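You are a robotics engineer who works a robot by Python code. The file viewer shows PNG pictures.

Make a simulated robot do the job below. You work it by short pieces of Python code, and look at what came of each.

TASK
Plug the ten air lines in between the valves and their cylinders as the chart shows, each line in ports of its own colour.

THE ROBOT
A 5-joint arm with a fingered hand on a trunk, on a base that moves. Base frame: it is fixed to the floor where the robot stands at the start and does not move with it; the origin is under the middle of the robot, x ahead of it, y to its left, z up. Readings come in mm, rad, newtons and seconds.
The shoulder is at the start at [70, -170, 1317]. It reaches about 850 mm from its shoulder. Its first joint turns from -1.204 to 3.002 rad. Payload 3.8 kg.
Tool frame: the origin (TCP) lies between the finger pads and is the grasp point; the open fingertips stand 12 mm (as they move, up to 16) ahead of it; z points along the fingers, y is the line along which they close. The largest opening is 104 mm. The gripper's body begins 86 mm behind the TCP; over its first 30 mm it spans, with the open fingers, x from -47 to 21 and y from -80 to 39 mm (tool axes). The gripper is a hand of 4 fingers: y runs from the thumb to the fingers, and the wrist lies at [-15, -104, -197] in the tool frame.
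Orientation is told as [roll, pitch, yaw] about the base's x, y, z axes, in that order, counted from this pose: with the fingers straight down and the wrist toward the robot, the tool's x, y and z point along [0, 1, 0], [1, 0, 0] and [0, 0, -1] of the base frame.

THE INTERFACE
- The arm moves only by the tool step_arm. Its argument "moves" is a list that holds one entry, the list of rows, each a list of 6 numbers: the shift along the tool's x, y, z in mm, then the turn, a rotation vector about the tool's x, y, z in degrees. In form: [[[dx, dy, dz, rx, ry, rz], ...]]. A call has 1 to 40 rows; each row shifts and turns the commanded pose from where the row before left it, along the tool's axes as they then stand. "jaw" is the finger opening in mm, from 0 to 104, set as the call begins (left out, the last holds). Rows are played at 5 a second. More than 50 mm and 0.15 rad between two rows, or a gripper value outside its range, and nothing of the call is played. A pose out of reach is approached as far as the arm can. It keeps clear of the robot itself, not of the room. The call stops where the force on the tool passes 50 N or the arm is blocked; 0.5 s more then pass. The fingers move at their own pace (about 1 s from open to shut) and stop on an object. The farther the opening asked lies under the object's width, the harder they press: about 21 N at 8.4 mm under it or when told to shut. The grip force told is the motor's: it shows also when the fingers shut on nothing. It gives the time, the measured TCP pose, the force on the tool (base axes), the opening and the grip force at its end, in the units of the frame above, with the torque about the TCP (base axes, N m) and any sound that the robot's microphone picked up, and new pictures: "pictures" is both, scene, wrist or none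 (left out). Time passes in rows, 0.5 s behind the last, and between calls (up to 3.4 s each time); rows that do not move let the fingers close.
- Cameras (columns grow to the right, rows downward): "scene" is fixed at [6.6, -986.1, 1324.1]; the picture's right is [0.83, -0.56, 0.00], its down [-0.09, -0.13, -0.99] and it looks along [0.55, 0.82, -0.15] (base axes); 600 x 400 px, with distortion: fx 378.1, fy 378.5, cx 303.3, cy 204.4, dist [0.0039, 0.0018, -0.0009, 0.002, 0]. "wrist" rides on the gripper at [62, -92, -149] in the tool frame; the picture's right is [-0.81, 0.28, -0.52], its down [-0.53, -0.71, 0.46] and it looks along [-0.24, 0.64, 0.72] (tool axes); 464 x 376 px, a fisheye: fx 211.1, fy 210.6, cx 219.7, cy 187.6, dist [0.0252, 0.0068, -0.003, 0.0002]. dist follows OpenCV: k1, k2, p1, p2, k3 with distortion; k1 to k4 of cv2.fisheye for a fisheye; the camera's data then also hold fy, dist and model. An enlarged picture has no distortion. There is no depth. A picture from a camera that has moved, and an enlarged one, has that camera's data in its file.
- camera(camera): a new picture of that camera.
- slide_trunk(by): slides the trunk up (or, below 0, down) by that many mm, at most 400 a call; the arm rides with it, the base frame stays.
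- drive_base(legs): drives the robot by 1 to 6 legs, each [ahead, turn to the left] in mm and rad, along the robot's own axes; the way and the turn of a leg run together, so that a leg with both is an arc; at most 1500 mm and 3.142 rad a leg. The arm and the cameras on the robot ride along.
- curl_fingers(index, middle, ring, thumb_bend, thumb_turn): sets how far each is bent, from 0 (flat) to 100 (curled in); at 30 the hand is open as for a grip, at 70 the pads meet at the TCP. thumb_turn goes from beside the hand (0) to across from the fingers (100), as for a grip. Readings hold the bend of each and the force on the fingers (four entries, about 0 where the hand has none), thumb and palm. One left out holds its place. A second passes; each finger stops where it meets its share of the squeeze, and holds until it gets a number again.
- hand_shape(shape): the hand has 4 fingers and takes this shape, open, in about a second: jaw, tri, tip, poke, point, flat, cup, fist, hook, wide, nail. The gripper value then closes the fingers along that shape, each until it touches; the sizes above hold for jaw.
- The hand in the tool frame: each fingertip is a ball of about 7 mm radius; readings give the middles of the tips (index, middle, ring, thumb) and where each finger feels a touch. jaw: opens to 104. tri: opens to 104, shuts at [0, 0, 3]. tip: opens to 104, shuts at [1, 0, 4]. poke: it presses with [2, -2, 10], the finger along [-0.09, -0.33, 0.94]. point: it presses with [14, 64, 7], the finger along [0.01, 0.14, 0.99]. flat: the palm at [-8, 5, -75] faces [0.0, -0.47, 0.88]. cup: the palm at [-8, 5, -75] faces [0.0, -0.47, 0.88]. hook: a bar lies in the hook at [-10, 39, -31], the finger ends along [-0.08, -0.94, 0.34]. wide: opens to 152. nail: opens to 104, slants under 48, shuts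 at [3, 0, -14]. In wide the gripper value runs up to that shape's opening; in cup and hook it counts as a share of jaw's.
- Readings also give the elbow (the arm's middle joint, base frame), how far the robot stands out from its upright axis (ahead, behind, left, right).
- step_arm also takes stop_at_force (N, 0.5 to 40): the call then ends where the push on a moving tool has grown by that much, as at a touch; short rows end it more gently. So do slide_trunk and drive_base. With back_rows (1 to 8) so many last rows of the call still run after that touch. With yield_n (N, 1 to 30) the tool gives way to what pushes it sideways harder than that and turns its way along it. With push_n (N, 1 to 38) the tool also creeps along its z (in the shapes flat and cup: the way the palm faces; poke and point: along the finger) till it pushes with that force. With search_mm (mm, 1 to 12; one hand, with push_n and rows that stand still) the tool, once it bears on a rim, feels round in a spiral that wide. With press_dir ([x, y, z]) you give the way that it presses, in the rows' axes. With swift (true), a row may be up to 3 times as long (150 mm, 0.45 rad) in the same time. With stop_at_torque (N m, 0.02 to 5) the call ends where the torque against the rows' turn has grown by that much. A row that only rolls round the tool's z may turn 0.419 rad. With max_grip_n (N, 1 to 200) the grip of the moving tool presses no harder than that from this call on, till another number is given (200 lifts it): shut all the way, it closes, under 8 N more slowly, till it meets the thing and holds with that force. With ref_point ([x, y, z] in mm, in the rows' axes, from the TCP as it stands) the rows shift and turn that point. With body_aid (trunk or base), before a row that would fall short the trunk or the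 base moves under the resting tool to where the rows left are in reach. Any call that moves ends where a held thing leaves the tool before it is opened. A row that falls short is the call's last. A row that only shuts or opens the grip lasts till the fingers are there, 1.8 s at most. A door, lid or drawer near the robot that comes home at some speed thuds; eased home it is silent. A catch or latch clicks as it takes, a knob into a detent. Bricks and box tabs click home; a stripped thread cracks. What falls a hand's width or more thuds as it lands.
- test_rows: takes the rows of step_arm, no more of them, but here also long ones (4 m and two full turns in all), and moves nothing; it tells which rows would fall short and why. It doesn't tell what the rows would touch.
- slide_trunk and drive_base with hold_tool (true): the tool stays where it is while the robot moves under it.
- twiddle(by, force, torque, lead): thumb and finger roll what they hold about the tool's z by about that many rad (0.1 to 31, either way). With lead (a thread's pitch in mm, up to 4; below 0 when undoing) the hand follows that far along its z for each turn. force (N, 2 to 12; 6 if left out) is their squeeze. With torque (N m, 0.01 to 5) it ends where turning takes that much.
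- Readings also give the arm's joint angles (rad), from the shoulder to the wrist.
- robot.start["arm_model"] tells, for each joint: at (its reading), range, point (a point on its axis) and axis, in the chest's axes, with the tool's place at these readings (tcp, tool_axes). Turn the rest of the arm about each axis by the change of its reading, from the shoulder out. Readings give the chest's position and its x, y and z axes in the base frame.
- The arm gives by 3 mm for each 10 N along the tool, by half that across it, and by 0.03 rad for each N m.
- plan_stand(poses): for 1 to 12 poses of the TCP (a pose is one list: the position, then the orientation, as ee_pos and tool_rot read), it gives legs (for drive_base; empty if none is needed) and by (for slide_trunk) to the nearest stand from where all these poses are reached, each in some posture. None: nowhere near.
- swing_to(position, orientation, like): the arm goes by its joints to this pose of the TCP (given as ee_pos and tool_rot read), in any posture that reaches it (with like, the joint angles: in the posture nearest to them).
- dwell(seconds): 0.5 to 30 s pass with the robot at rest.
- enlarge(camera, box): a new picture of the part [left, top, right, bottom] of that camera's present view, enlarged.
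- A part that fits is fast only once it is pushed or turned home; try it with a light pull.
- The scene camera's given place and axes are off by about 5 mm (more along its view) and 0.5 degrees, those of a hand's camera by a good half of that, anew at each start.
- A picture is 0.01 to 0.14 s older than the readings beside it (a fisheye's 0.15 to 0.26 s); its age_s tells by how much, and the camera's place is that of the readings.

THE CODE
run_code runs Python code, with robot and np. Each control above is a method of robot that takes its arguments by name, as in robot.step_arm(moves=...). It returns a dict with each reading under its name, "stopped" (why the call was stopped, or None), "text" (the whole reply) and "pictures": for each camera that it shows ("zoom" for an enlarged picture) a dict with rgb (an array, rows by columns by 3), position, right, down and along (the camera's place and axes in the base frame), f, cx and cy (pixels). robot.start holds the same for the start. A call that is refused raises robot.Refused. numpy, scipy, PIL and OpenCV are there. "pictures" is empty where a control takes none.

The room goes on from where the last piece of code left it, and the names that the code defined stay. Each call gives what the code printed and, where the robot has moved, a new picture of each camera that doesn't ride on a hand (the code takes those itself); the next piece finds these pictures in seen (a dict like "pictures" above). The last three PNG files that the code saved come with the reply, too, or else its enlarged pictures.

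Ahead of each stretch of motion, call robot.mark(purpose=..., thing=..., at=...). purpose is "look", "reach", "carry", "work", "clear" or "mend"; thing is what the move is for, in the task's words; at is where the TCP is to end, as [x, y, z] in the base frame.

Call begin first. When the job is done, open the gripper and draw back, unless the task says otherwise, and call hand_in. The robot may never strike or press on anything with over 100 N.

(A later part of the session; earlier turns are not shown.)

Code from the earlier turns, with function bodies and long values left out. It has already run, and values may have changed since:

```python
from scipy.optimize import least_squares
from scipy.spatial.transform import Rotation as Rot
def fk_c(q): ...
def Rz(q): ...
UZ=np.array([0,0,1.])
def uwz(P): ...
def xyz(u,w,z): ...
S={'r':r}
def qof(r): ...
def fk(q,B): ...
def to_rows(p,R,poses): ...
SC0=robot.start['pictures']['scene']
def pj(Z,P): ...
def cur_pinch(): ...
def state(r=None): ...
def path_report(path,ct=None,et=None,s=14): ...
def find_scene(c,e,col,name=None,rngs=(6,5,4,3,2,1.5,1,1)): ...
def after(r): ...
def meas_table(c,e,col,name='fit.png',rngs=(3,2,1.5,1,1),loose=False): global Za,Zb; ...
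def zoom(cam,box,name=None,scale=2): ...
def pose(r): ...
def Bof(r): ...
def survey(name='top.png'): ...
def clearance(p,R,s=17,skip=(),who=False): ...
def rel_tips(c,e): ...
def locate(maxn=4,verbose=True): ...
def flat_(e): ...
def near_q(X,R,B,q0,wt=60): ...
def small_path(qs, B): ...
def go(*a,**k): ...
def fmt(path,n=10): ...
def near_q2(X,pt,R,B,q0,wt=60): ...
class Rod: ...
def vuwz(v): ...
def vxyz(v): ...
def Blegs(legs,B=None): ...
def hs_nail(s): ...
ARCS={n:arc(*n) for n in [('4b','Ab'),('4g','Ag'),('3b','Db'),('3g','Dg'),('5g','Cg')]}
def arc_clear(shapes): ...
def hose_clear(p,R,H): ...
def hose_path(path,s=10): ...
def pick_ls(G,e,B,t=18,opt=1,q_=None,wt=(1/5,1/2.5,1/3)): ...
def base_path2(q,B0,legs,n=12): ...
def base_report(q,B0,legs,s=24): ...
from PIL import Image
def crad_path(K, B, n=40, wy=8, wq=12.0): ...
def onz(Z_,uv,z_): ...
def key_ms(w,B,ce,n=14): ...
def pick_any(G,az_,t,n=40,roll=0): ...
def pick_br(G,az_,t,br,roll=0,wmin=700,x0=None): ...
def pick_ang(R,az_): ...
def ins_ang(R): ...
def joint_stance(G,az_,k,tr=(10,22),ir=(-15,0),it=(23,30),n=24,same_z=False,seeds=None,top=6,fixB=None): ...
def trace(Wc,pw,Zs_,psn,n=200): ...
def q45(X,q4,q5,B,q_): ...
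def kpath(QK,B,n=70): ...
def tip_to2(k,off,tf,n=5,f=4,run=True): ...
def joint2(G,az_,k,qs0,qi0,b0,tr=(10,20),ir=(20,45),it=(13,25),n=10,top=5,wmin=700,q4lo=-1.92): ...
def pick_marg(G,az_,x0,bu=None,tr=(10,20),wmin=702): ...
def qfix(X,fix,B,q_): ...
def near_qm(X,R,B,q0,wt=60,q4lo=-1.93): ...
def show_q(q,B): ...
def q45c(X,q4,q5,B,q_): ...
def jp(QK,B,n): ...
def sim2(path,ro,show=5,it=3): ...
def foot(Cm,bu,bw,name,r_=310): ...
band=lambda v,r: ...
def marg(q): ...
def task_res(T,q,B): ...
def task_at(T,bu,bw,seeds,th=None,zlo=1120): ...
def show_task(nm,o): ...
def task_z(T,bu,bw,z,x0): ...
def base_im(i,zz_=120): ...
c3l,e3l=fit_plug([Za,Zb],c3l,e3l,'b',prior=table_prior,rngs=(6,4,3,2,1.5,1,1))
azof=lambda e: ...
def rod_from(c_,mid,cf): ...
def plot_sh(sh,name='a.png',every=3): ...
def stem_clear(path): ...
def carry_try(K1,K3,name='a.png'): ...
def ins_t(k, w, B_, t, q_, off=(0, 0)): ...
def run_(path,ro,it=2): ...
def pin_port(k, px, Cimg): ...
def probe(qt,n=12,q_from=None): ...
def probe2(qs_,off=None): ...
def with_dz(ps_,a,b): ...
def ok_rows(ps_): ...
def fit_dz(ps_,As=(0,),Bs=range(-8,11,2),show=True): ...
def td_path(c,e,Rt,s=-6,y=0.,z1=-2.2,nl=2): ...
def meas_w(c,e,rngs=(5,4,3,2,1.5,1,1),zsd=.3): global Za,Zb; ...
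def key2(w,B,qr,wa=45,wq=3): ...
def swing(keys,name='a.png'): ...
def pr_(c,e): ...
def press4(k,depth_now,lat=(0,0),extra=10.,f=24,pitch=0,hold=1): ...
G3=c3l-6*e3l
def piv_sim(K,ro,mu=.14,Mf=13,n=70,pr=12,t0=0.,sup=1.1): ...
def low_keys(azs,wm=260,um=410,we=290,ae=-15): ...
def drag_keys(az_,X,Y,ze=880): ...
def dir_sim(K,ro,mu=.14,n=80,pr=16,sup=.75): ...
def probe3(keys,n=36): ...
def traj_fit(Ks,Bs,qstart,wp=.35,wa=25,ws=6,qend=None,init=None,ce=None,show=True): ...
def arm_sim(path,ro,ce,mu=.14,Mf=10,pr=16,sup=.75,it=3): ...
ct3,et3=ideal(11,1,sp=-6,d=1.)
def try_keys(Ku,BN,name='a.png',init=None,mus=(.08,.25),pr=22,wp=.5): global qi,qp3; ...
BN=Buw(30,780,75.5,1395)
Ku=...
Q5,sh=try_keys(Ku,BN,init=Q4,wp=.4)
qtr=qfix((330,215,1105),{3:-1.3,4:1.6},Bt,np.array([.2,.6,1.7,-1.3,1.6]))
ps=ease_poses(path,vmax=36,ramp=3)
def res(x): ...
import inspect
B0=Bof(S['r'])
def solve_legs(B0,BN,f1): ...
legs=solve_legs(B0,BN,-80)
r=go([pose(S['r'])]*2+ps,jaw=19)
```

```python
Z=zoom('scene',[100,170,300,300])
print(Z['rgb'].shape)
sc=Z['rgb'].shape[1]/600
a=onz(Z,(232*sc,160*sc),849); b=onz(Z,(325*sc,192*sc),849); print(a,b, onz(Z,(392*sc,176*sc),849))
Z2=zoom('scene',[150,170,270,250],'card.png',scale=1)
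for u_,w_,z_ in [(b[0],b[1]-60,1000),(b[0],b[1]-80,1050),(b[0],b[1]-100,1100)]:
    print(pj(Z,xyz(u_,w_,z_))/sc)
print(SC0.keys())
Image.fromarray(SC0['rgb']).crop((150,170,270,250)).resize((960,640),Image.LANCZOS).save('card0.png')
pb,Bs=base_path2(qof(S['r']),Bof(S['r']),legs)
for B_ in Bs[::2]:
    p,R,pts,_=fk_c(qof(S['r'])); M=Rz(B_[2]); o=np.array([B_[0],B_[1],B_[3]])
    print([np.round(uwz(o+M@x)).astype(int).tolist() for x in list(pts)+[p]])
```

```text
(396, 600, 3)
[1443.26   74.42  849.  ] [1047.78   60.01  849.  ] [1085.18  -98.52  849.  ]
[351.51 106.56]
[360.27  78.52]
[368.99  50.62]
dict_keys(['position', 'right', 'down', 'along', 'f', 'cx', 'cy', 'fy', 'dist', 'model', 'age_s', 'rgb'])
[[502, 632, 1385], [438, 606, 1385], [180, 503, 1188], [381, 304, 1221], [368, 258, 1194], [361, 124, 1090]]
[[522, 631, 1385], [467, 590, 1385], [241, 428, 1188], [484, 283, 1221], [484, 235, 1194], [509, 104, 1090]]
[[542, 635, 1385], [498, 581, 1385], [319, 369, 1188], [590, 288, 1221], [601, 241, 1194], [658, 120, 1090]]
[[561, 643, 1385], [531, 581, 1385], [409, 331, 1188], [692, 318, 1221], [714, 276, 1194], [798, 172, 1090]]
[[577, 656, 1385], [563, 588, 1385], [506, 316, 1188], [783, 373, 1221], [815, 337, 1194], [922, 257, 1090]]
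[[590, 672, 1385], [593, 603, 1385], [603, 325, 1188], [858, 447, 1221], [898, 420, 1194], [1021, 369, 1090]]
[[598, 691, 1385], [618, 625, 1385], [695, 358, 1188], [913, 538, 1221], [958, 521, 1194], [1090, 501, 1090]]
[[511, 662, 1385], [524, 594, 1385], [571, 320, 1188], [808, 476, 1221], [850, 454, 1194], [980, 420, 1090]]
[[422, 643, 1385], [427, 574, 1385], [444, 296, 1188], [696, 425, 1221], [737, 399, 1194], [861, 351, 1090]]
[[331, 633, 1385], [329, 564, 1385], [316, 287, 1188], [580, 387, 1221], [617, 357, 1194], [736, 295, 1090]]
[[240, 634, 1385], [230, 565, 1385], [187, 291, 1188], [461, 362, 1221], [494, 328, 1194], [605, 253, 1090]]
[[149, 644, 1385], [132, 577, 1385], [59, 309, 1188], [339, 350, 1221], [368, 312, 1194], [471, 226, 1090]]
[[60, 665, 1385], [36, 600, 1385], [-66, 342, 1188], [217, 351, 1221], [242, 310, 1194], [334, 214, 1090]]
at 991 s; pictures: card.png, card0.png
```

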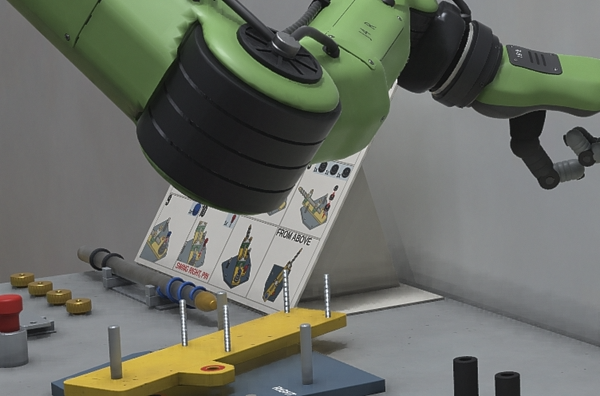

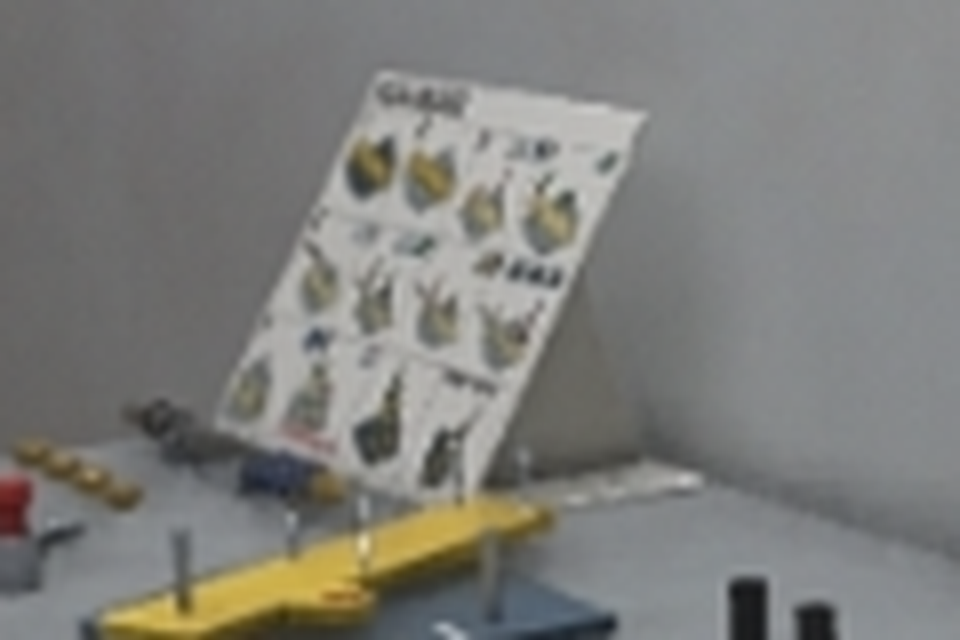

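```python
legs=solve_legs(Bof(S['r']),BN,-80); print(legs)
robot.mark(purpose='reach',thing='last blue air line',at=fk(qof(S['r']),BN)[0].tolist())
r=after(robot.drive_base(legs=[[float(a),float(b)] for a,b in legs]))
print(r['stopped']); B=Bof(r); print(uwz(np.r_[B[:2],0]),np.degrees(B[2]),B[3])
```

```text
[(-80, np.float64(1.483125104570757)), (np.float64(-480.7918913168809), np.float64(-0.6657299160724964))]
t 998.1 stop: None uwz [ 317.98  213.55 1088.83] F(u,w,z) [-0.67  0.28  0.  ] w 19.0 gf 0.1 q [-0.17  0.96  2.16 -1.29  1.59] zs 1385.8 {}
   B [76.229, -118.477, 1.281, 1383.809]
None
[ 34.53 793.1    0.  ] 73.41710112875448 1383.8090910000249
at 998 s; pictures: scene
```

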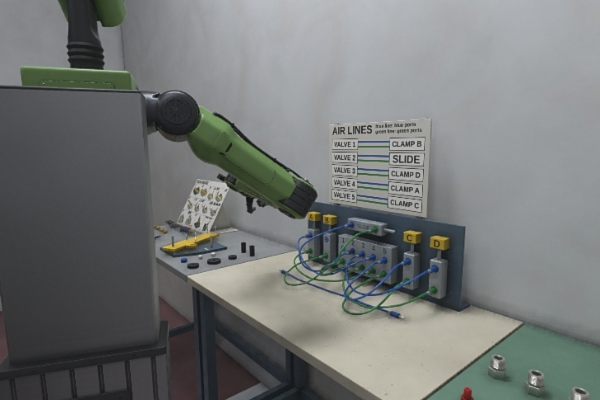

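```python
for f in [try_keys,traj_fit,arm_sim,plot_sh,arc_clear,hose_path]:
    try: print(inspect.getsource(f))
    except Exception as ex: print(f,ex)
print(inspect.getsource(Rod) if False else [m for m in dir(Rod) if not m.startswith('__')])
print(np.round(Q5,2)); print(Ku); print(uwz(c3l),vuwz(e3l),G3,ct3,et3)
```

```text
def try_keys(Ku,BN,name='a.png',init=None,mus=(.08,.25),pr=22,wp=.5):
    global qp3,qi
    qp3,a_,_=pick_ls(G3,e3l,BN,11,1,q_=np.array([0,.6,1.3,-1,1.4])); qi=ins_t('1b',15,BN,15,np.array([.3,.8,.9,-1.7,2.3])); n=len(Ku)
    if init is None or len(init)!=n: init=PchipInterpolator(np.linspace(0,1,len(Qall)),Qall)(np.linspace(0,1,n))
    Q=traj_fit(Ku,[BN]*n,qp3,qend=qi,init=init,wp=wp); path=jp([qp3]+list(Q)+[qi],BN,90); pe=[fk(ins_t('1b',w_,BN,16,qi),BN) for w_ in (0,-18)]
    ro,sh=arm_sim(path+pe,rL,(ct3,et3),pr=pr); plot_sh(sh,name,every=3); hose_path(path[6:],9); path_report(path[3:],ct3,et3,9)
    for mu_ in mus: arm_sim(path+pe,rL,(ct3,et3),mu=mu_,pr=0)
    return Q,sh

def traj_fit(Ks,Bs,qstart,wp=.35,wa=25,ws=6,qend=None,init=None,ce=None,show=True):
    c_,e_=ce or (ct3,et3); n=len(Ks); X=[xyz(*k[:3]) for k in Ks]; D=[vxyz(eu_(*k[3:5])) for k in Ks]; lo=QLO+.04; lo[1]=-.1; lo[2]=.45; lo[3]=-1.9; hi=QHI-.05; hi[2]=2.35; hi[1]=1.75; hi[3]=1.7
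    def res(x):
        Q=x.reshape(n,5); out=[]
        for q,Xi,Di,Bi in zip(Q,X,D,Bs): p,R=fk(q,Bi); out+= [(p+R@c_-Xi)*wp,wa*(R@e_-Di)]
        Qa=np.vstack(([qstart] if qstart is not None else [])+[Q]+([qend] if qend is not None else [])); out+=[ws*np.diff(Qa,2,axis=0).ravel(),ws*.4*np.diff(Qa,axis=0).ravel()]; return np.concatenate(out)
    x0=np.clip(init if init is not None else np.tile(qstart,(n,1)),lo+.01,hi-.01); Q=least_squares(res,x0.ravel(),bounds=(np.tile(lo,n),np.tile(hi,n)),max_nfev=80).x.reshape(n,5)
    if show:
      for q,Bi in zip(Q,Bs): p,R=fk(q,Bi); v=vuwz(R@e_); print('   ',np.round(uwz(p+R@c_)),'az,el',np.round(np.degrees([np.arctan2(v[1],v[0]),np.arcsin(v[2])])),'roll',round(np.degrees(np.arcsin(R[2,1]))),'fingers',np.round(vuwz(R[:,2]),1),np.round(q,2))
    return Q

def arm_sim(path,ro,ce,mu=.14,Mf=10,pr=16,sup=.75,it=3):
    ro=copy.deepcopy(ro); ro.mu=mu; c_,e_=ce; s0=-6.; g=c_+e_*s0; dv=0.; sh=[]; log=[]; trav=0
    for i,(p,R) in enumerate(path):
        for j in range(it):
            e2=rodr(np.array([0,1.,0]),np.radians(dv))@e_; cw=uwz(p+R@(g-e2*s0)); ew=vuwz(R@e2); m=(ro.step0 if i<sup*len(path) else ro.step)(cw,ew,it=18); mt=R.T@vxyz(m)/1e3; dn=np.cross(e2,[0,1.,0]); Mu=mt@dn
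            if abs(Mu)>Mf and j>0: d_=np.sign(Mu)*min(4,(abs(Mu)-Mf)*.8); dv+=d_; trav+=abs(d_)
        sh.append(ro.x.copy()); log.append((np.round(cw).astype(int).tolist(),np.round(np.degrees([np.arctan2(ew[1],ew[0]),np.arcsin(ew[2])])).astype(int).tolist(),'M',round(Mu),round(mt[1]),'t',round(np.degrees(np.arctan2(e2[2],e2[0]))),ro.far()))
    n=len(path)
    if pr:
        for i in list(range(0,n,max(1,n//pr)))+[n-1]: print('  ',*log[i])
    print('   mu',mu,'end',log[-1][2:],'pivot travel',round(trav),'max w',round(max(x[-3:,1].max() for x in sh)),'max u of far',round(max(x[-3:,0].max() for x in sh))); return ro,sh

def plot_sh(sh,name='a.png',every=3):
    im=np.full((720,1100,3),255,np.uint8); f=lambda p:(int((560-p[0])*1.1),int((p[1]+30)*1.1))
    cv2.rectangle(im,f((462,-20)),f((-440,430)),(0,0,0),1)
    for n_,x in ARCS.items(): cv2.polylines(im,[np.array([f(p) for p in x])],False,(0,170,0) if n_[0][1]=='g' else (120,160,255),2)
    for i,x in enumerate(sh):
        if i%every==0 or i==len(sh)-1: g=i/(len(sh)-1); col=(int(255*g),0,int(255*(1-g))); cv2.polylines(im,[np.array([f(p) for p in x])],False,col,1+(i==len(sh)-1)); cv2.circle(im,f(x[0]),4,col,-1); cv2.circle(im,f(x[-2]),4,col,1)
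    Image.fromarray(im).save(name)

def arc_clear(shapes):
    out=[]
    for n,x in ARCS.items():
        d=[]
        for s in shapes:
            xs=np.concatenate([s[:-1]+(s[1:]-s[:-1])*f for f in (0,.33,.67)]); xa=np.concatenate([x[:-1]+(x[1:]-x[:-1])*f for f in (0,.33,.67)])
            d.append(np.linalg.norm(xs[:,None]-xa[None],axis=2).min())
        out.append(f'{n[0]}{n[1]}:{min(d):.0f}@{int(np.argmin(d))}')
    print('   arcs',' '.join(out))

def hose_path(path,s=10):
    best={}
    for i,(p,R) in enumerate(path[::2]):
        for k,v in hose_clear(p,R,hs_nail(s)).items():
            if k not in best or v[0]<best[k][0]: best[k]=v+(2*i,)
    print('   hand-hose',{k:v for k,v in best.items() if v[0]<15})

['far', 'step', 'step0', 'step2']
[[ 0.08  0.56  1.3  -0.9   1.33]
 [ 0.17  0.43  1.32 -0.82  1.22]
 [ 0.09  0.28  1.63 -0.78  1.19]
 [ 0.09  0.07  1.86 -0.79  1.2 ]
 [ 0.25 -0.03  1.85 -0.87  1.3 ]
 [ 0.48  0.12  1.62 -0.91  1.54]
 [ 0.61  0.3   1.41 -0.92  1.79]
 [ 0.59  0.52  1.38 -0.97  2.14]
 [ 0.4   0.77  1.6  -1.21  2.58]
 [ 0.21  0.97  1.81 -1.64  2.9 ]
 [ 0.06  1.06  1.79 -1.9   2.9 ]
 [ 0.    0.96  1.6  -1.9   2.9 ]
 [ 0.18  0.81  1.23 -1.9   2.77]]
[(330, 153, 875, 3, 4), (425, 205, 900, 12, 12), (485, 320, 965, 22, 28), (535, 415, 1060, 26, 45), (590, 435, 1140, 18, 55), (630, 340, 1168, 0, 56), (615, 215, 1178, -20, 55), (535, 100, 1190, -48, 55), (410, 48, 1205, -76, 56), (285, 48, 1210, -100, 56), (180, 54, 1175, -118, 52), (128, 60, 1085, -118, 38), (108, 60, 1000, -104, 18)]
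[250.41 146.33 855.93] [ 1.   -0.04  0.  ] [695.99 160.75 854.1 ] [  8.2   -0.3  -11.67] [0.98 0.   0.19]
at 998 s; pictures: none, as the robot has not moved
```

```python
Zs=survey('top.png')
B=Bof(S['r'])
for z_ in (1384,1395,1405):
    B_=B.copy(); B_[3]=z_
    q_,a_,c_=pick_ls(G3,e3l,B_,11,1,q_=np.array([0,.6,1.3,-1,1.4])); print(z_,'pick',q_,a_,c_)
    for w_ in (15,0,-18):
        qi=ins_t('1b',w_,B_,15,np.array([.3,.8,.9,-1.7,2.3])); p,R=fk(qi,B_); print('   ins',w_,qi,ins_ang(R),np.round(clearance(p,R,9)),hose_clear(p,R,hs_nail(9)) if w_==-18 else '')
```

```text
1384 pick [-0.02  0.63  1.34 -0.97  1.43] [-2.06 10.74  2.19] 0.3581044830368969
   ins 15 [ 0.39  0.79  0.88 -1.76  2.32] [ 0.   15.   -5.67] [ 28. 101.  15.] 
   ins 0 [ 0.45  0.8   0.78 -1.69  2.3 ] [ 0.   15.   -3.78] [ 24. 102.   6.] 
   ins -18 [ 0.53  0.81  0.65 -1.59  2.26] [ 0.   15.   -0.98] [ 11. 101.   4.] {'4bAb': (75, 18, 134), '4gAg': (105, 18, 118), '3bDb': (44, 3, 20), '3gDg': (71, 1, 20), '5gCg': (147, 3, 20), '5bCb': (132, 3, 20), '2gSg': (43, 1, 18), '1gBg': (41, 0, 24), '2bSb': (7, 2, 20)}
1395 pick [-0.01  0.62  1.29 -0.93  1.42] [-1.61 10.79  1.68] 0.21321729693387262
   ins 15 [ 0.39  0.78  0.84 -1.72  2.33] [ 0.   15.   -4.95] [ 29. 101.  14.] 
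   ins 0 [ 0.45  0.79  0.74 -1.64  2.3 ] [ 0.   15.   -3.01] [ 25. 102.   6.] 
   ins -18 [ 0.54  0.8   0.6  -1.54  2.27] [ 0.   15.   -0.08] [ 11. 100.   3.] {'4bAb': (75, 18, 134), '4gAg': (104, 18, 118), '3bDb': (43, 3, 20), '3gDg': (71, 1, 20), '5gCg': (146, 3, 20), '5bCb': (132, 3, 20), '2gSg': (43, 1, 18), '1gBg': (41, 0, 24), '2bSb': (7, 2, 20)}
1405 pick [ 0.    0.6   1.24 -0.89  1.4 ] [-1.21 10.84  1.24] 0.11644138299284325
   ins 15 [ 0.4   0.77  0.81 -1.68  2.34] [ 0.   15.   -4.25] [ 30. 102.  14.] 
   ins 0 [ 0.46  0.78  0.7  -1.6   2.31] [ 0.   15.   -2.25] [ 27. 101.   6.] 
   ins -18 [ 0.56  0.79  0.55 -1.49  2.27] [ 0.   15.    0.83] [ 11. 100.   2.] {'4bAb': (74, 18, 134), '4gAg': (104, 18, 118), '3bDb': (43, 3, 20), '3gDg': (71, 1, 20), '5gCg': (146, 3, 20), '5bCb': (131, 3, 20), '2gSg': (42, 1, 18), '1gBg': (41, 0, 24), '2bSb': (6, 2, 20)}
at 998 s; pictures: top.png
```

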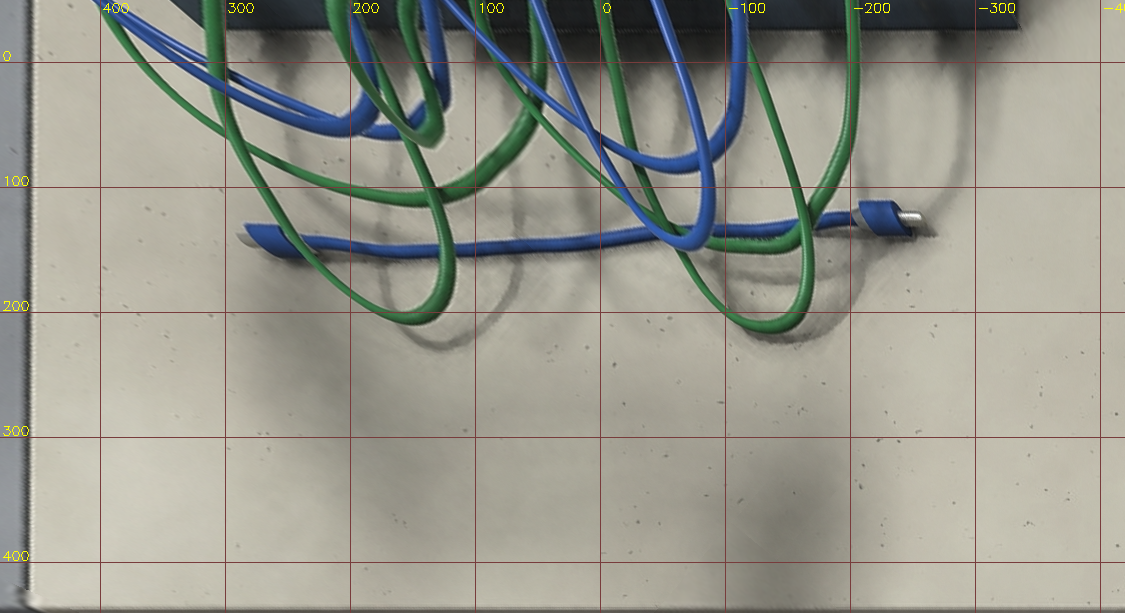

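```python
for n_,x in ARCS.items():
    i=x[:,2].argmin(); m=(x[:,1]>105)&(x[:,1]<175)
    print(n_,'lowest',np.round(x[i]), 'in band', np.round(x[m][x[m][:,2].argmin()]) if m.any() else None)
B=Bof(S['r'])
Ku=[(330,153,875,3,4),(432,203,900,12,12),(497,318,965,22,28),(547,412,1060,26,45),(600,432,1140,18,55),(638,340,1168,0,56),(620,215,1178,-20,55),(538,100,1190,-48,55),(410,48,1205,-76,56),(285,48,1210,-100,56),(180,54,1175,-118,52),(128,60,1085,-118,38),(108,60,1000,-104,18)]
Q6,sh=try_keys(Ku,B,init=Q5,wp=.4)
```

```text
('4b', 'Ab') lowest [ 77. 148. 936.] in band [ 77. 148. 936.]
('4g', 'Ag') lowest [112. 148. 875.] in band [112. 148. 875.]
('3b', 'Db') lowest [-119.  171.  927.] in band [-119.  171.  927.]
('3g', 'Dg') lowest [-135.  173.  872.] in band [-135.  173.  872.]
('5g', 'Cg') lowest [-136.  211.  852.] in band [-190.  173.  869.]
('5b', 'Cb') lowest [-125.  208.  906.] in band [-86. 173. 914.]
('2g', 'Sg') lowest [ 48.  45. 905.] in band [ 39. 114. 908.]
('1g', 'Bg') lowest [150. 217. 862.] in band [ 80. 158. 879.]
('2b', 'Sb') lowest [ 30. 167. 930.] in band [ 30. 167. 930.]
    [330. 153. 875.] az,el [3. 4.] roll 3 fingers [ 0.3 -0.  -1. ] [ 0.13  0.55  1.29 -0.91  1.28]
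    [431. 204. 901.] az,el [12. 13.] roll 4 fingers [ 0.4  0.  -0.9] [ 0.23  0.41  1.29 -0.82  1.16]
    [497. 318. 965.] az,el [22. 28.] roll 6 fingers [ 0.6  0.1 -0.8] [ 0.15  0.25  1.59 -0.78  1.14]
    [ 547.  412. 1060.] az,el [25. 45.] roll 5 fingers [ 0.8  0.2 -0.6] [ 0.15  0.05  1.82 -0.8   1.16]
    [ 600.  432. 1140.] az,el [18. 56.] roll 0 fingers [ 0.9  0.3 -0.4] [ 0.31 -0.05  1.81 -0.87  1.27]
    [ 638.  340. 1168.] az,el [ 1. 56.] roll -6 fingers [ 0.9  0.2 -0.4] [ 0.54  0.08  1.57 -0.91  1.5 ]
    [ 620.  215. 1178.] az,el [-20.  55.] roll -12 fingers [ 0.9  0.  -0.4] [ 0.67  0.27  1.36 -0.91  1.74]
    [ 537.  101. 1190.] az,el [-49.  55.] roll -19 fingers [ 0.9 -0.2 -0.3] [ 0.66  0.48  1.32 -0.96  2.08]
    [ 410.   48. 1205.] az,el [-76.  54.] roll -25 fingers [ 0.8 -0.5 -0.2] [ 0.46  0.73  1.56 -1.17  2.52]
    [ 285.   47. 1210.] az,el [-95.  51.] roll -25 fingers [ 0.6 -0.7 -0.3] [ 0.26  0.95  1.78 -1.57  2.88]
    [ 183.   50. 1175.] az,el [-95.  47.] roll -13 fingers [ 0.3 -0.8 -0.5] [ 0.16  1.02  1.76 -1.9   2.9 ]
    [ 131.   52. 1082.] az,el [-97.  38.] roll -7 fingers [ 0.1 -0.8 -0.6] [ 0.1   0.94  1.57 -1.9   2.9 ]
    [108.  59. 999.] az,el [-100.   22.] roll 0 fingers [-0.1 -0.5 -0.8] [ 0.26  0.81  1.2  -1.9   2.72]
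   [250, 146, 853] [-4, 0] M 3 3 t 11 ([-230, 128, 856], -176)
   [321, 150, 872] [2, 3] M 7 -1 t 11 ([-159, 133, 856], -177)
   [399, 179, 897] [9, 10] M 8 -2 t 11 ([-75, 135, 856], -176)
   [445, 225, 901] [14, 15] M 5 -1 t 11 ([-22, 136, 856], -171)
   [479, 288, 937] [20, 23] M 6 -1 t 11 ([37, 146, 856], -163)
   [516, 345, 995] [24, 32] M 8 -1 t 11 ([110, 171, 856], -157)
   [542, 399, 1054] [26, 43] M 9 -1 t 11 ([184, 206, 856], -151)
   [572, 429, 1089] [21, 50] M 8 1 t 11 ([241, 242, 856], -148)
   [612, 420, 1158] [16, 57] M 8 2 t 11 ([313, 283, 856], -153)
   [637, 350, 1167] [3, 56] M 9 3 t 11 ([321, 284, 857], -165)
   [638, 278, 1174] [-9, 56] M 10 4 t 11 ([323, 281, 857], -178)
   [616, 208, 1178] [-24, 58] M 10 5 t 8 ([323, 279, 856], 169)
   [575, 146, 1182] [-43, 61] M 10 7 t 5 ([321, 277, 856], 157)
   [525, 89, 1193] [-60, 60] M 9 9 t 5 ([318, 276, 856], 143)
   [463, 58, 1201] [-75, 59] M 10 11 t 5 ([315, 276, 856], 130)
   [402, 47, 1206] [-88, 59] M 10 12 t 4 ([307, 283, 857], 118)
   [341, 47, 1218] [-100, 57] M 10 13 t 4 ([302, 292, 858], 106)
   [277, 47, 1208] [-107, 58] M 11 12 t 1 ([297, 305, 857], 90)
   [200, 50, 1185] [-112, 64] M 11 2 t -7 ([299, 317, 856], 82)
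   [166, 51, 1146] [-106, 63] M 9 -5 t -9 ([316, 343, 856], 75)
   [124, 55, 1069] [-103, 57] M -2 -16 t -9 ([346, 375, 856], 66)
   [112, 60, 1008] [-101, 45] M -7 -14 t -9 ([380, 401, 856], 49)
   [96, 50, 966] [-92, 21] M -10 -14 t -1 ([373, 396, 856], 36)
   [92, 13, 955] [-90, 14] M -9 -11 t 2 ([341, 383, 856], 38)
   mu 0.14 end ('M', -9, -11, 't', 2, ([341, 383, 856], 38)) pivot travel 32 max w 411 max u of far 391
   hand-hose {'2bSb': (12, 5, 70, 82)}
[[334, 147, 868], [482, 248, 915], [558, 397, 1063], [636, 410, 1189], [641, 218, 1203], [521, 64, 1221], [358, 27, 1240], [186, 29, 1201], [110, 30, 1034]]
min clr wall 28 table 14 plugs 15 tip w min 16 z min 868
   mu 0.08 end ('M', -10, -9, 't', 2, ([309, 407, 856], 44)) pivot travel 22 max w 429 max u of far 364
   mu 0.25 end ('M', -9, -16, 't', 2, ([376, 355, 856], 32)) pivot travel 63 max w 379 max u of far 412
at 998 s; pictures: a.png
```

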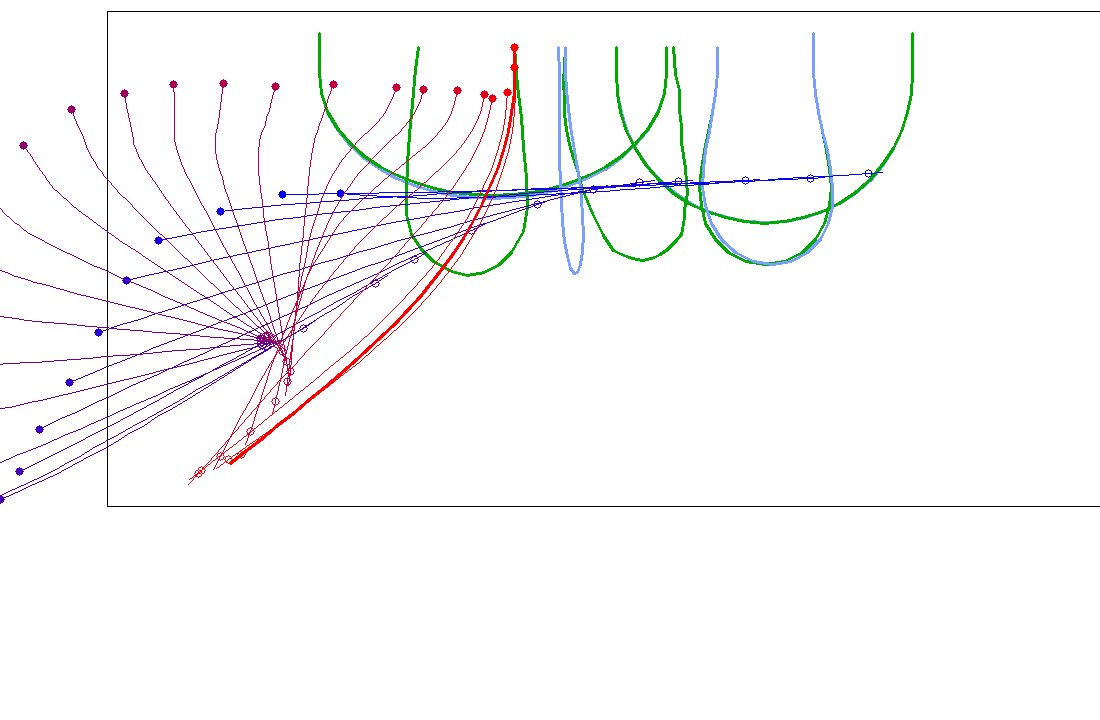

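```python
print(np.round(ARCS[('1g','Bg')][::2]).astype(int).tolist())
Ku=[(335,150,875,1,4),(445,180,905,7,13),(530,245,990,14,32),(570,340,1070,22,46),(595,430,1140,20,55),(638,350,1168,2,56),(622,218,1178,-20,55),(538,100,1190,-48,55),(410,48,1205,-76,56),(285,48,1210,-100,56),(180,54,1175,-118,52),(128,60,1085,-118,38),(108,60,1000,-104,18)]
Q7,sh=try_keys(Ku,B,init=Q6,wp=.4)
```

```text
[[180, 13, 906], [185, 64, 906], [189, 119, 901], [190, 165, 886], [177, 197, 871], [150, 217, 862], [119, 218, 864], [95, 200, 869], [80, 158, 879], [84, 104, 895], [90, 49, 903]]
    [335. 150. 875.] az,el [1. 4.] roll 2 fingers [ 0.3 -0.  -1. ] [ 0.16  0.54  1.25 -0.93  1.29]
    [444. 181. 906.] az,el [ 7. 14.] roll 2 fingers [ 0.4  0.  -0.9] [ 0.33  0.41  1.18 -0.82  1.21]
    [530. 245. 990.] az,el [14. 31.] roll 5 fingers [ 0.7  0.1 -0.7] [ 0.33  0.31  1.38 -0.74  1.26]
    [ 570.  340. 1070.] az,el [22. 45.] roll 6 fingers [ 0.8  0.2 -0.6] [ 0.28  0.16  1.65 -0.75  1.26]
    [ 596.  429. 1140.] az,el [19. 56.] roll 1 fingers [ 0.9  0.3 -0.4] [ 0.29 -0.04  1.82 -0.85  1.27]
    [ 638.  350. 1168.] az,el [ 3. 56.] roll -5 fingers [ 0.9  0.2 -0.4] [ 0.52  0.07  1.59 -0.91  1.47]
    [ 622.  218. 1178.] az,el [-20.  55.] roll -12 fingers [ 0.9  0.  -0.4] [ 0.67  0.26  1.36 -0.91  1.74]
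    [ 537.  101. 1190.] az,el [-49.  55.] roll -19 fingers [ 0.9 -0.2 -0.3] [ 0.66  0.48  1.32 -0.96  2.08]
    [ 410.   48. 1205.] az,el [-76.  54.] roll -25 fingers [ 0.8 -0.5 -0.2] [ 0.46  0.73  1.56 -1.17  2.52]
    [ 285.   47. 1210.] az,el [-95.  51.] roll -25 fingers [ 0.6 -0.7 -0.3] [ 0.26  0.95  1.78 -1.57  2.88]
    [ 183.   50. 1175.] az,el [-95.  47.] roll -13 fingers [ 0.3 -0.8 -0.5] [ 0.16  1.02  1.76 -1.9   2.9 ]
    [ 131.   52. 1082.] az,el [-97.  38.] roll -7 fingers [ 0.1 -0.8 -0.6] [ 0.1   0.94  1.57 -1.9   2.9 ]
    [108.  59. 999.] az,el [-100.   22.] roll 0 fingers [-0.1 -0.5 -0.8] [ 0.26  0.81  1.2  -1.9   2.72]
   [250, 146, 853] [-4, 0] M 3 3 t 11 ([-230, 128, 856], -176)
   [322, 148, 871] [0, 3] M 7 0 t 11 ([-158, 134, 856], -177)
   [400, 161, 895] [4, 10] M 7 -1 t 11 ([-76, 137, 856], -177)
   [457, 191, 909] [8, 16] M 6 0 t 11 ([-13, 138, 856], -174)
   [512, 227, 965] [12, 27] M 7 -1 t 11 ([64, 147, 856], -170)
   [548, 276, 1017] [17, 36] M 9 -1 t 11 ([134, 159, 856], -164)
   [567, 334, 1064] [21, 44] M 9 -1 t 11 ([197, 181, 856], -157)
   [591, 405, 1122] [21, 54] M 8 1 t 11 ([279, 226, 856], -148)
   [603, 421, 1142] [17, 56] M 8 2 t 11 ([309, 248, 856], -146)
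   [637, 352, 1168] [4, 56] M 9 4 t 11 ([328, 255, 857], -159)
   [640, 281, 1175] [-9, 56] M 10 5 t 10 ([331, 253, 857], -170)
   [617, 210, 1178] [-26, 61] M 11 6 t 5 ([330, 251, 856], 176)
   [576, 148, 1182] [-47, 64] M 10 7 t 1 ([325, 252, 856], 164)
   [526, 91, 1193] [-66, 63] M 9 9 t 1 ([319, 253, 856], 149)
   [464, 59, 1201] [-81, 62] M 9 11 t 1 ([312, 257, 856], 136)
   [403, 48, 1206] [-92, 60] M 9 12 t 1 ([299, 271, 856], 124)
   [342, 47, 1218] [-105, 59] M 9 13 t 1 ([291, 283, 857], 112)
   [277, 48, 1208] [-109, 59] M 10 12 t 0 ([285, 301, 857], 94)
   [200, 50, 1185] [-112, 64] M 11 2 t -8 ([288, 319, 856], 86)
   [166, 51, 1146] [-107, 64] M 8 -2 t -10 ([307, 352, 856], 74)
   [125, 55, 1070] [-103, 57] M 2 -16 t -10 ([336, 387, 856], 66)
   [113, 60, 1008] [-101, 45] M -7 -15 t -9 ([364, 414, 856], 53)
   [96, 50, 966] [-92, 21] M -10 -14 t -1 ([360, 410, 856], 40)
   [92, 13, 955] [-90, 14] M -9 -10 t 2 ([328, 394, 856], 41)
   mu 0.14 end ('M', -9, -10, 't', 2, ([328, 394, 856], 41)) pivot travel 33 max w 426 max u of far 375
   hand-hose {'2bSb': (12, 5, 70, 82)}
[[334, 146, 868], [499, 204, 928], [584, 328, 1072], [629, 412, 1173], [642, 220, 1203], [522, 65, 1221], [359, 27, 1240], [186, 29, 1202], [110, 30, 1034]]
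min clr wall 28 table 14 plugs 15 tip w min 16 z min 868
   mu 0.08 end ('M', -10, -8, 't', 2, ([296, 416, 856], 48)) pivot travel 23 max w 447 max u of far 359
   mu 0.25 end ('M', -10, -26, 't', 2, ([397, 342, 856], 36)) pivot travel 84 max w 355 max u of far 414
at 998 s; pictures: a.png
```

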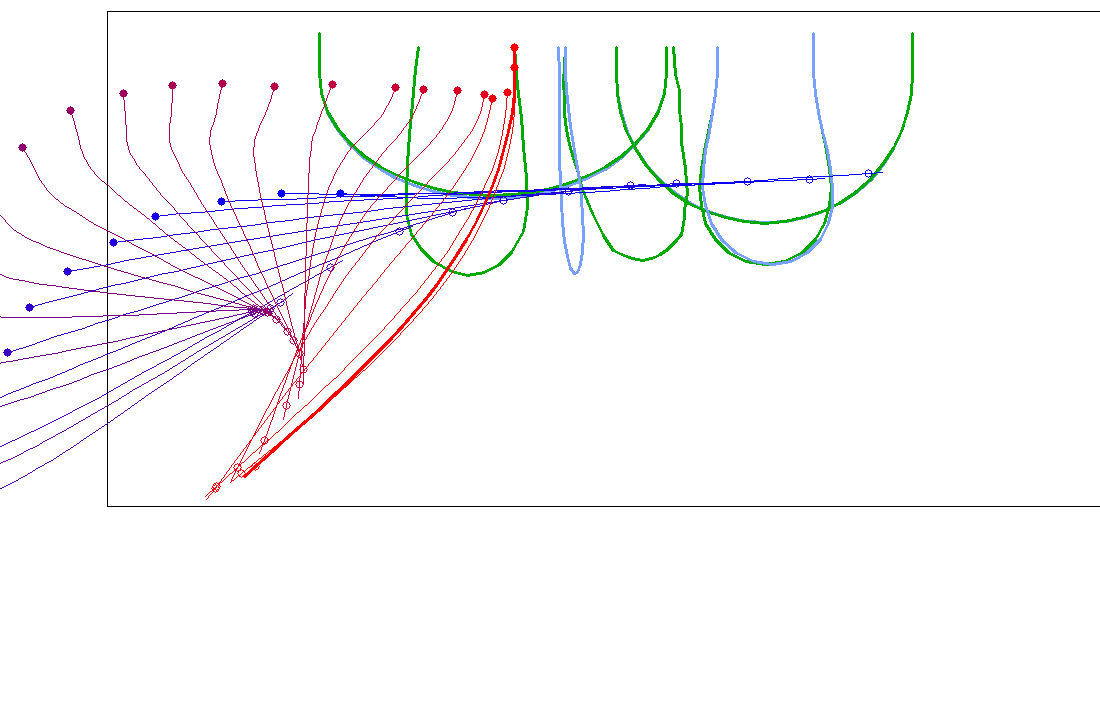

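```python
B=Bof(S['r'])
c,e,Z=find_scene(c3l,e3l,'b',name='fit.png'); print(uwz(c),azof(e))
qp,a_,_=pick_ls(G3,e3l,B,11,1,q_=np.array([0,.6,1.3,-1,1.4])); Rp=fk(qp,B)[1]; print(qp,a_)
qs=[qof(S['r'])]
for o in [(70,30,90),(45,12,40),(25,0,22)]:
    q_,a2,_=pick_ls(G3+vxyz(o),e3l,B,11,1,q_=qp); qs.append(q_); print(o,q_,a2)
ps=kpath(qs,B,11)[1:]; fmt(ps); path_report(ps,s=21); hose_path(ps+[ps[-1]]*2,21)
for o in [(25,0,22),(25,0,12),(15,0,8),(8,0,4),(0,0,0),(0,0,10),(0,0,20)]:
    q_=pick_ls(G3+vxyz(o),e3l,B,11,1,q_=qp)[0]; p,R=fk(q_,B); print(o,{k:v for k,v in hose_clear(p,R,hs_nail(21)).items() if v[0]<25})
print(robot.test_rows(moves=[to_rows(*pose(S['r']),ps)])['text'])
```

```text
fit c [695.34 166.68 856.04] uwz [250.38 146.55 856.04] e(u,w,z) [0.998, -0.057, -0.009] n [60] med 0.08 sd [0.47 0.85 0.31 0.44 0.29]
[250.38 146.55 856.04] -3.256968921981049
[-0.02  0.63  1.34 -0.97  1.43] [-2.07 10.74  2.2 ]
(70, 30, 90) [ 0.11  0.59  1.59 -1.33  1.35] [-1.89 10.65  1.53]
(45, 12, 40) [ 0.06  0.6   1.43 -1.14  1.37] [-1.71 10.72  1.53]
(25, 0, 22) [ 0.04  0.62  1.37 -1.05  1.4 ] [-2.22 10.67  2.13]
    [[321, 201, 1083], [327, 191, 1060], [333, 187, 1035], [335, 185, 1010], [333, 184, 983], [324, 180, 958], [308, 173, 934], [298, 165, 912], [288, 158, 892], [269, 147, 876], [269, 147, 876]]
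min clr wall 93 table 22 plugs 56
   hand-hose {'4bAb': (-1, 20, 123, 10), '4gAg': (-1, 18, 114, 10)}
(25, 0, 22) {'4bAb': (-1, 20, 123), '4gAg': (-1, 18, 114), '1gBg': (23, 19, 118)}
(25, 0, 12) {'4bAb': (8, 20, 126), '4gAg': (-3, 18, 114), '1gBg': (20, 19, 118)}
(15, 0, 8) {'4bAb': (8, 21, 131), '4gAg': (-5, 18, 121), '1gBg': (10, 19, 118)}
(8, 0, 4) {'4bAb': (8, 21, 134), '4gAg': (-3, 18, 124), '1gBg': (3, 19, 127)}
(0, 0, 0) {'4bAb': (8, 21, 136), '4gAg': (-3, 4, 103), '1gBg': (-2, 19, 127)}
(0, 0, 10) {'4bAb': (2, 21, 136), '4gAg': (-7, 18, 126), '1gBg': (-3, 19, 118)}
(0, 0, 20) {'4bAb': (-1, 20, 134), '4gAg': (-7, 14, 114), '1gBg': (2, 18, 127)}
every row is in reach
fingertips at the last pose, as now bent (base frame): [[710.0, 188.0, 878.0], [688.0, 169.0, 908.0], [686.0, 151.0, 913.0], [676.0, 185.0, 878.0]]
at 998 s; pictures: scene, fit.png
```

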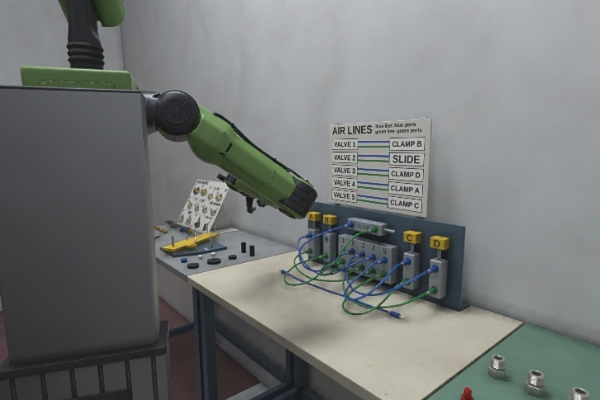

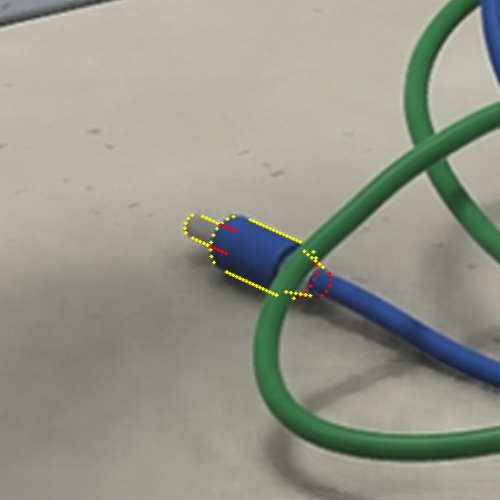

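```python
qs=[qof(S['r'])]
for o in [(72,34,100),(50,18,45),(28,9,21)]:
    q_,a2,_=pick_ls(G3+vxyz(o),e3l,B,11,1,q_=qp); qs.append(q_)
ps=kpath(qs,B,11)[1:]; fmt(ps); path_report(ps,s=21); hose_path(ps+[ps[-1]]*2,21)
robot.mark(purpose='reach',thing='last blue air line, left plug',at=fk(qp,B)[0].tolist())
r=go(ps,jaw=21,max_grip_n=16); print(r['stopped']); state(); locate()
c,e=meas_table(c,e,'b',rngs=(5,4,3,2,1.5,1,1)); print(rel_tips(c,e).round(1).tolist(),pick_ang(pose(S['r'])[1],azof(e)))
Image.fromarray(S['r']['W']['rgb']).resize((928,752)).save('w.png')
```

```text
[[319, 201, 1083], [324, 192, 1061], [330, 188, 1036], [333, 187, 1011], [331, 186, 986], [321, 182, 961], [307, 175, 937], [301, 168, 915], [291, 163, 893], [272, 156, 875], [272, 156, 875]]
min clr wall 102 table 21 plugs 65
   hand-hose {'4bAb': (3, 20, 126, 10), '4gAg': (5, 18, 114, 10)}
t 1000.6 stop: None uwz [275.15 154.51 860.95] F(u,w,z) [-0.14 -0.39 -0.1 ] w 22.0 gf 0.0 q [ 0.03  0.61  1.38 -1.06  1.39] zs 1386.2 {}
   err(u,w,z) [ 2.66 -0.35 -0.13] deg [0.06 0.08 0.11] 10 rows
None
   tips [2.6, 18.4, -14.4] [1.5, -19.2, -15.4] ff [0.0, 0.1, 0.0, 0.0, 0.0, 0.0] bend [72.0, 93.0, 95.0, 50.0, 100.0] touch None T [-0.01, 0.01, 0.0]
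   locate ['Bb', '1b'] corr(u,w,z) [-1.76  0.3  -0.53] res 0.05 read- [1.1 1.8 2.1] fk- [1.2 0.6 2. ]
  fit c [695.97 167.32 855.61] uwz [250.95 145.86 855.61] e(u,w,z) [0.998, -0.061, -0.006] n [61, 38] med 0.12 sd [0.16 0.15 0.13 0.4  0.32]
[[21.4, -7.5, 20.0], [20.3, 30.1, 19.8]] [-0.26 10.79  1.49]
Traceback (most recent call last):
  File "code749", line 8, in <module>
    Image.fromarray(S['r']['W']['rgb']).resize((928,752)).save('w.png')
                    ~~~~~~^^^^^
KeyError: 'W'
at 1001 s; pictures: scene, fit.png
```

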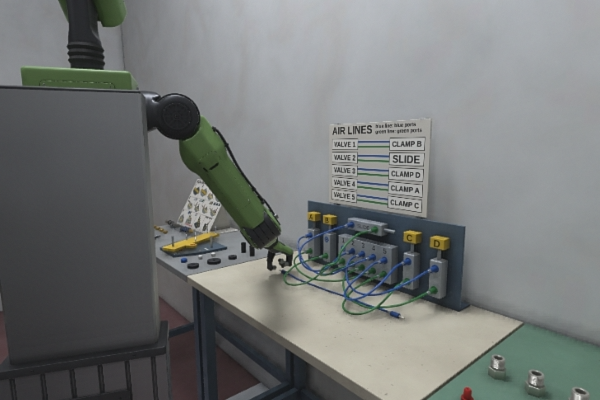

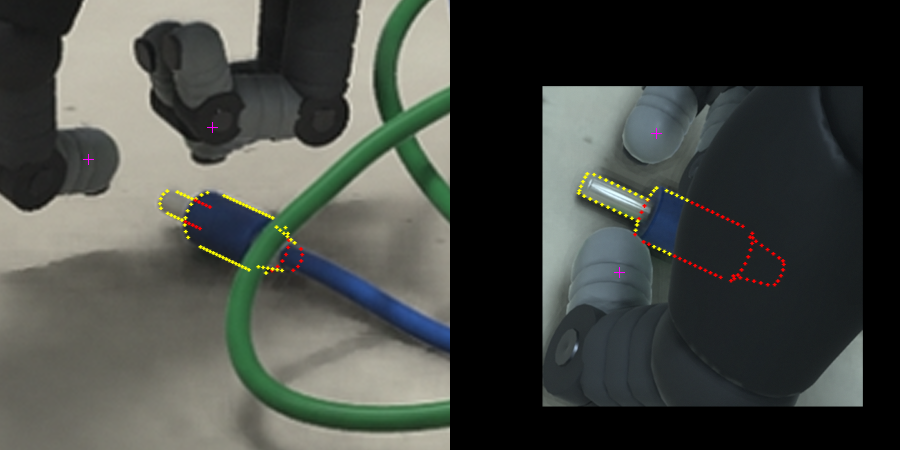

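```python
def td_keys(c,e,Rt,keys,z1=-2.2):
    B=Bof(S['r']); R=pose(S['r'])[1]; m=np.array(S['r']['fingertips'])[[0,3]].mean(0); a=np.cross(UZ,flat_(e)); q=qof(S['r']); qs=[]; rv=Rot.from_matrix(Rt@R.T).as_rotvec()
    ks=list(keys)+[(keys[-1][0],keys[-1][1],z) for z in np.arange(keys[-1][2]-.9,z1-.01,-.9)]
    for i,(s_,y_,z_) in enumerate(ks): q=near_q2(c+flat_(e)*s_+a*y_+UZ*z_,m,Rot.from_rotvec(rv*min(1,(i+1)/4)).as_matrix()@R,B,q); qs.append(q)
    ps=small_path(qs,B); return ps,qs
B=Bof(S['r']); G3=c+e*-6; qp,a_,_=pick_ls(G3,e,B,11,1,q_=qp); print(qp,a_)
ps,qs=td_keys(c,e,fk(qp,B)[1],[(17,8,17),(13,5,14),(9,2.5,11.5),(4.5,1,9),(0,0,7),(-3.5,0,5.3),(-6,0,4)])
m=np.array(S['r']['fingertips'])[[0,3]]
a=np.cross(UZ,flat_(e))
for p,R in ps[::3]: print([np.round([(p+R@x-c)@e,(p+R@x-c)@a,(p+R@x-c)[2]],1).tolist() for x in m])
hose_path(ps,21); print(ok_rows(ps))
```

```text
[-0.01  0.63  1.33 -0.98  1.44] [-1.8  10.78  1.93]
[[17.3, -10.8, 17.1], [16.5, 26.8, 16.9]]
[[4.4, -17.8, 9.2], [4.4, 19.8, 8.8]]
[[-6.0, -18.8, 4.3], [-6.0, 18.8, 3.7]]
[[-6.0, -18.8, 1.5], [-6.0, 18.8, 1.1]]
[[-6.0, -18.8, -1.2], [-6.0, 18.8, -1.6]]
   hand-hose {'4bAb': (3, 20, 126, 0), '4gAg': (-7, 18, 121, 2), '1gBg': (-3, 19, 127, 6)}
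True
at 1001 s; pictures: scene
```

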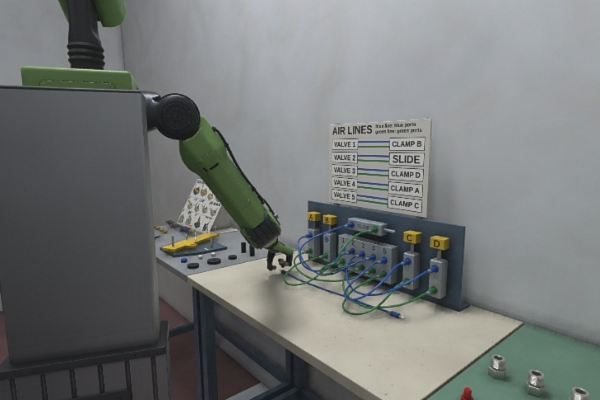

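```python
r=go(ps,stop_at_force=1.8); print(r['stopped']); state(); locate()
c,e=meas_table(c,e,'b',rngs=(3,2,1.5,1,1)); print(rel_tips(c,e).round(1).tolist(),pick_ang(pose(S['r'])[1],azof(e)))
```

```text
t 1004.0 stop: stopped in row 13: the force on the tool changed by as much as was asked; the commanded pose now lies on the row's line, as far along as the tool got uwz [248.31 145.76 840.84] F(u,w,z) [ 1.39 -0.15  0.2 ] w 20.3 gf 0.2 q [-0.01  0.63  1.33 -0.99  1.45] zs 1386.2 {}
   err(u,w,z) [2.66 0.47 1.62] deg [-0.13 -0.18 -0.22] 13 rows
stopped in row 13: the force on the tool changed by as much as was asked; the commanded pose now lies on the row's line, as far along as the tool got
   tips [2.3, 17.9, -12.9] [1.5, -19.2, -15.4] ff [0.0, 0.0, 0.1, 0.0, 0.1, 0.0] bend [72.0, 93.0, 95.0, 50.0, 100.0] touch None T [-0.02, -0.05, 0.03]
   locate ['Bb', '1b'] corr(u,w,z) [-3.91 -1.    1.39] res 0.06 read- [-0.3  1.7  1.4] fk- [0.6 1.1 2. ]
  fit c [696.11 167.13 855.58] uwz [250.74 145.73 855.58] e(u,w,z) [1.0, -0.011, 0.019] n [38, 72] med 0.09 sd [0.13 0.08 0.12 0.35 0.33]
[[-8.1, -18.4, 0.5], [-6.0, 18.8, 1.5]] [-5.04 10.69  1.84]
at 1004 s; pictures: scene, fit.png
```

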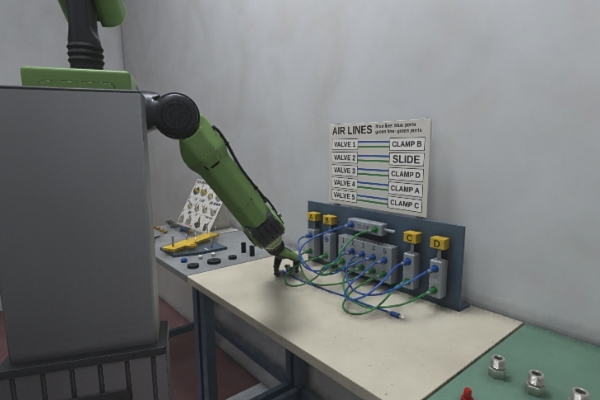

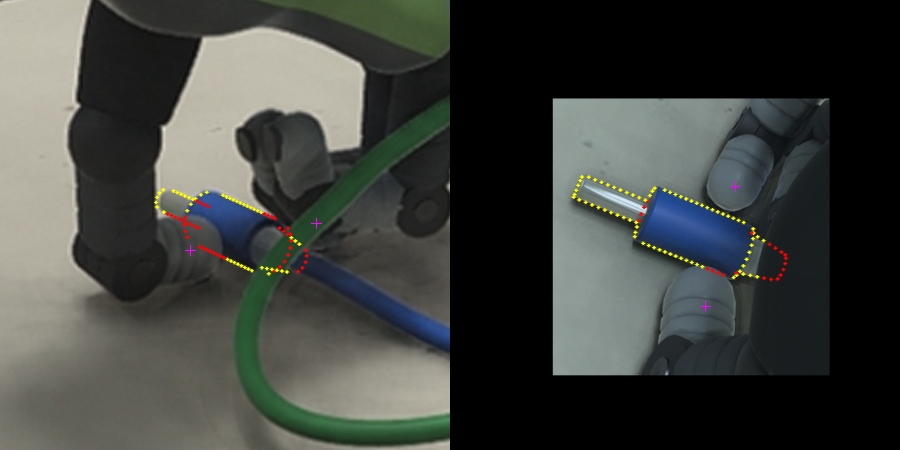

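```python
B=Bof(S['r']); R=pose(S['r'])[1]; q=qof(S['r']); X=cur_pinch(); qs=[]
for dz in (.7,1.4,2.1,2.8): q=near_q(X-UZ*dz+e*.6,R,B,q); qs.append(q)
r=go(small_path(qs,B),stop_at_force=1.8); print(r['stopped']); state(); locate()
c,e=meas_table(c,e,'b',rngs=(3,2,1.5,1,1)); print(rel_tips(c,e).round(1).tolist(),pick_ang(pose(S['r'])[1],azof(e)))
```

```text
t 1005.0 stop: stopped in row 3: the force on the tool changed by as much as was asked; the commanded pose now lies on the row's line, as far along as the tool got uwz [248.93 146.13 840.63] F(u,w,z) [ 0.7  -0.98  1.4 ] w 21.5 gf 0.1 q [-0.01  0.63  1.33 -0.99  1.44] zs 1386.2 {}
   err(u,w,z) [4.01 1.28 1.21] deg [ 0.01 -0.16  0.05] 4 rows
stopped in row 3: the force on the tool changed by as much as was asked; the commanded pose now lies on the row's line, as far along as the tool got
   tips [2.3, 17.4, -14.0] [1.5, -19.2, -15.4] ff [0.0, 0.0, 0.1, 0.0, 1.2, 0.0] bend [72.0, 93.0, 95.0, 50.0, 100.0] touch [None, None, None, [-1.5, -20.7, -8.0]] T [-0.06, 0.01, 0.05]
   locate ['Bb', '1b'] corr(u,w,z) [-4.08 -0.81  1.38] res 0.06 read- [-0.2  1.8  1.4] fk- [0.5 0.7 1.3]
  fit c [696.09 167.15 855.71] uwz [250.76 145.75 855.71] e(u,w,z) [1.0, -0.015, 0.01] n [37, 76] med 0.11 sd [0.12 0.09 0.13 0.39 0.38]
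[[-7.7, -17.3, 1.1], [-5.7, 19.3, 1.2]] [-4.77 10.7   1.79]
at 1005 s; pictures: scene, fit.png
```

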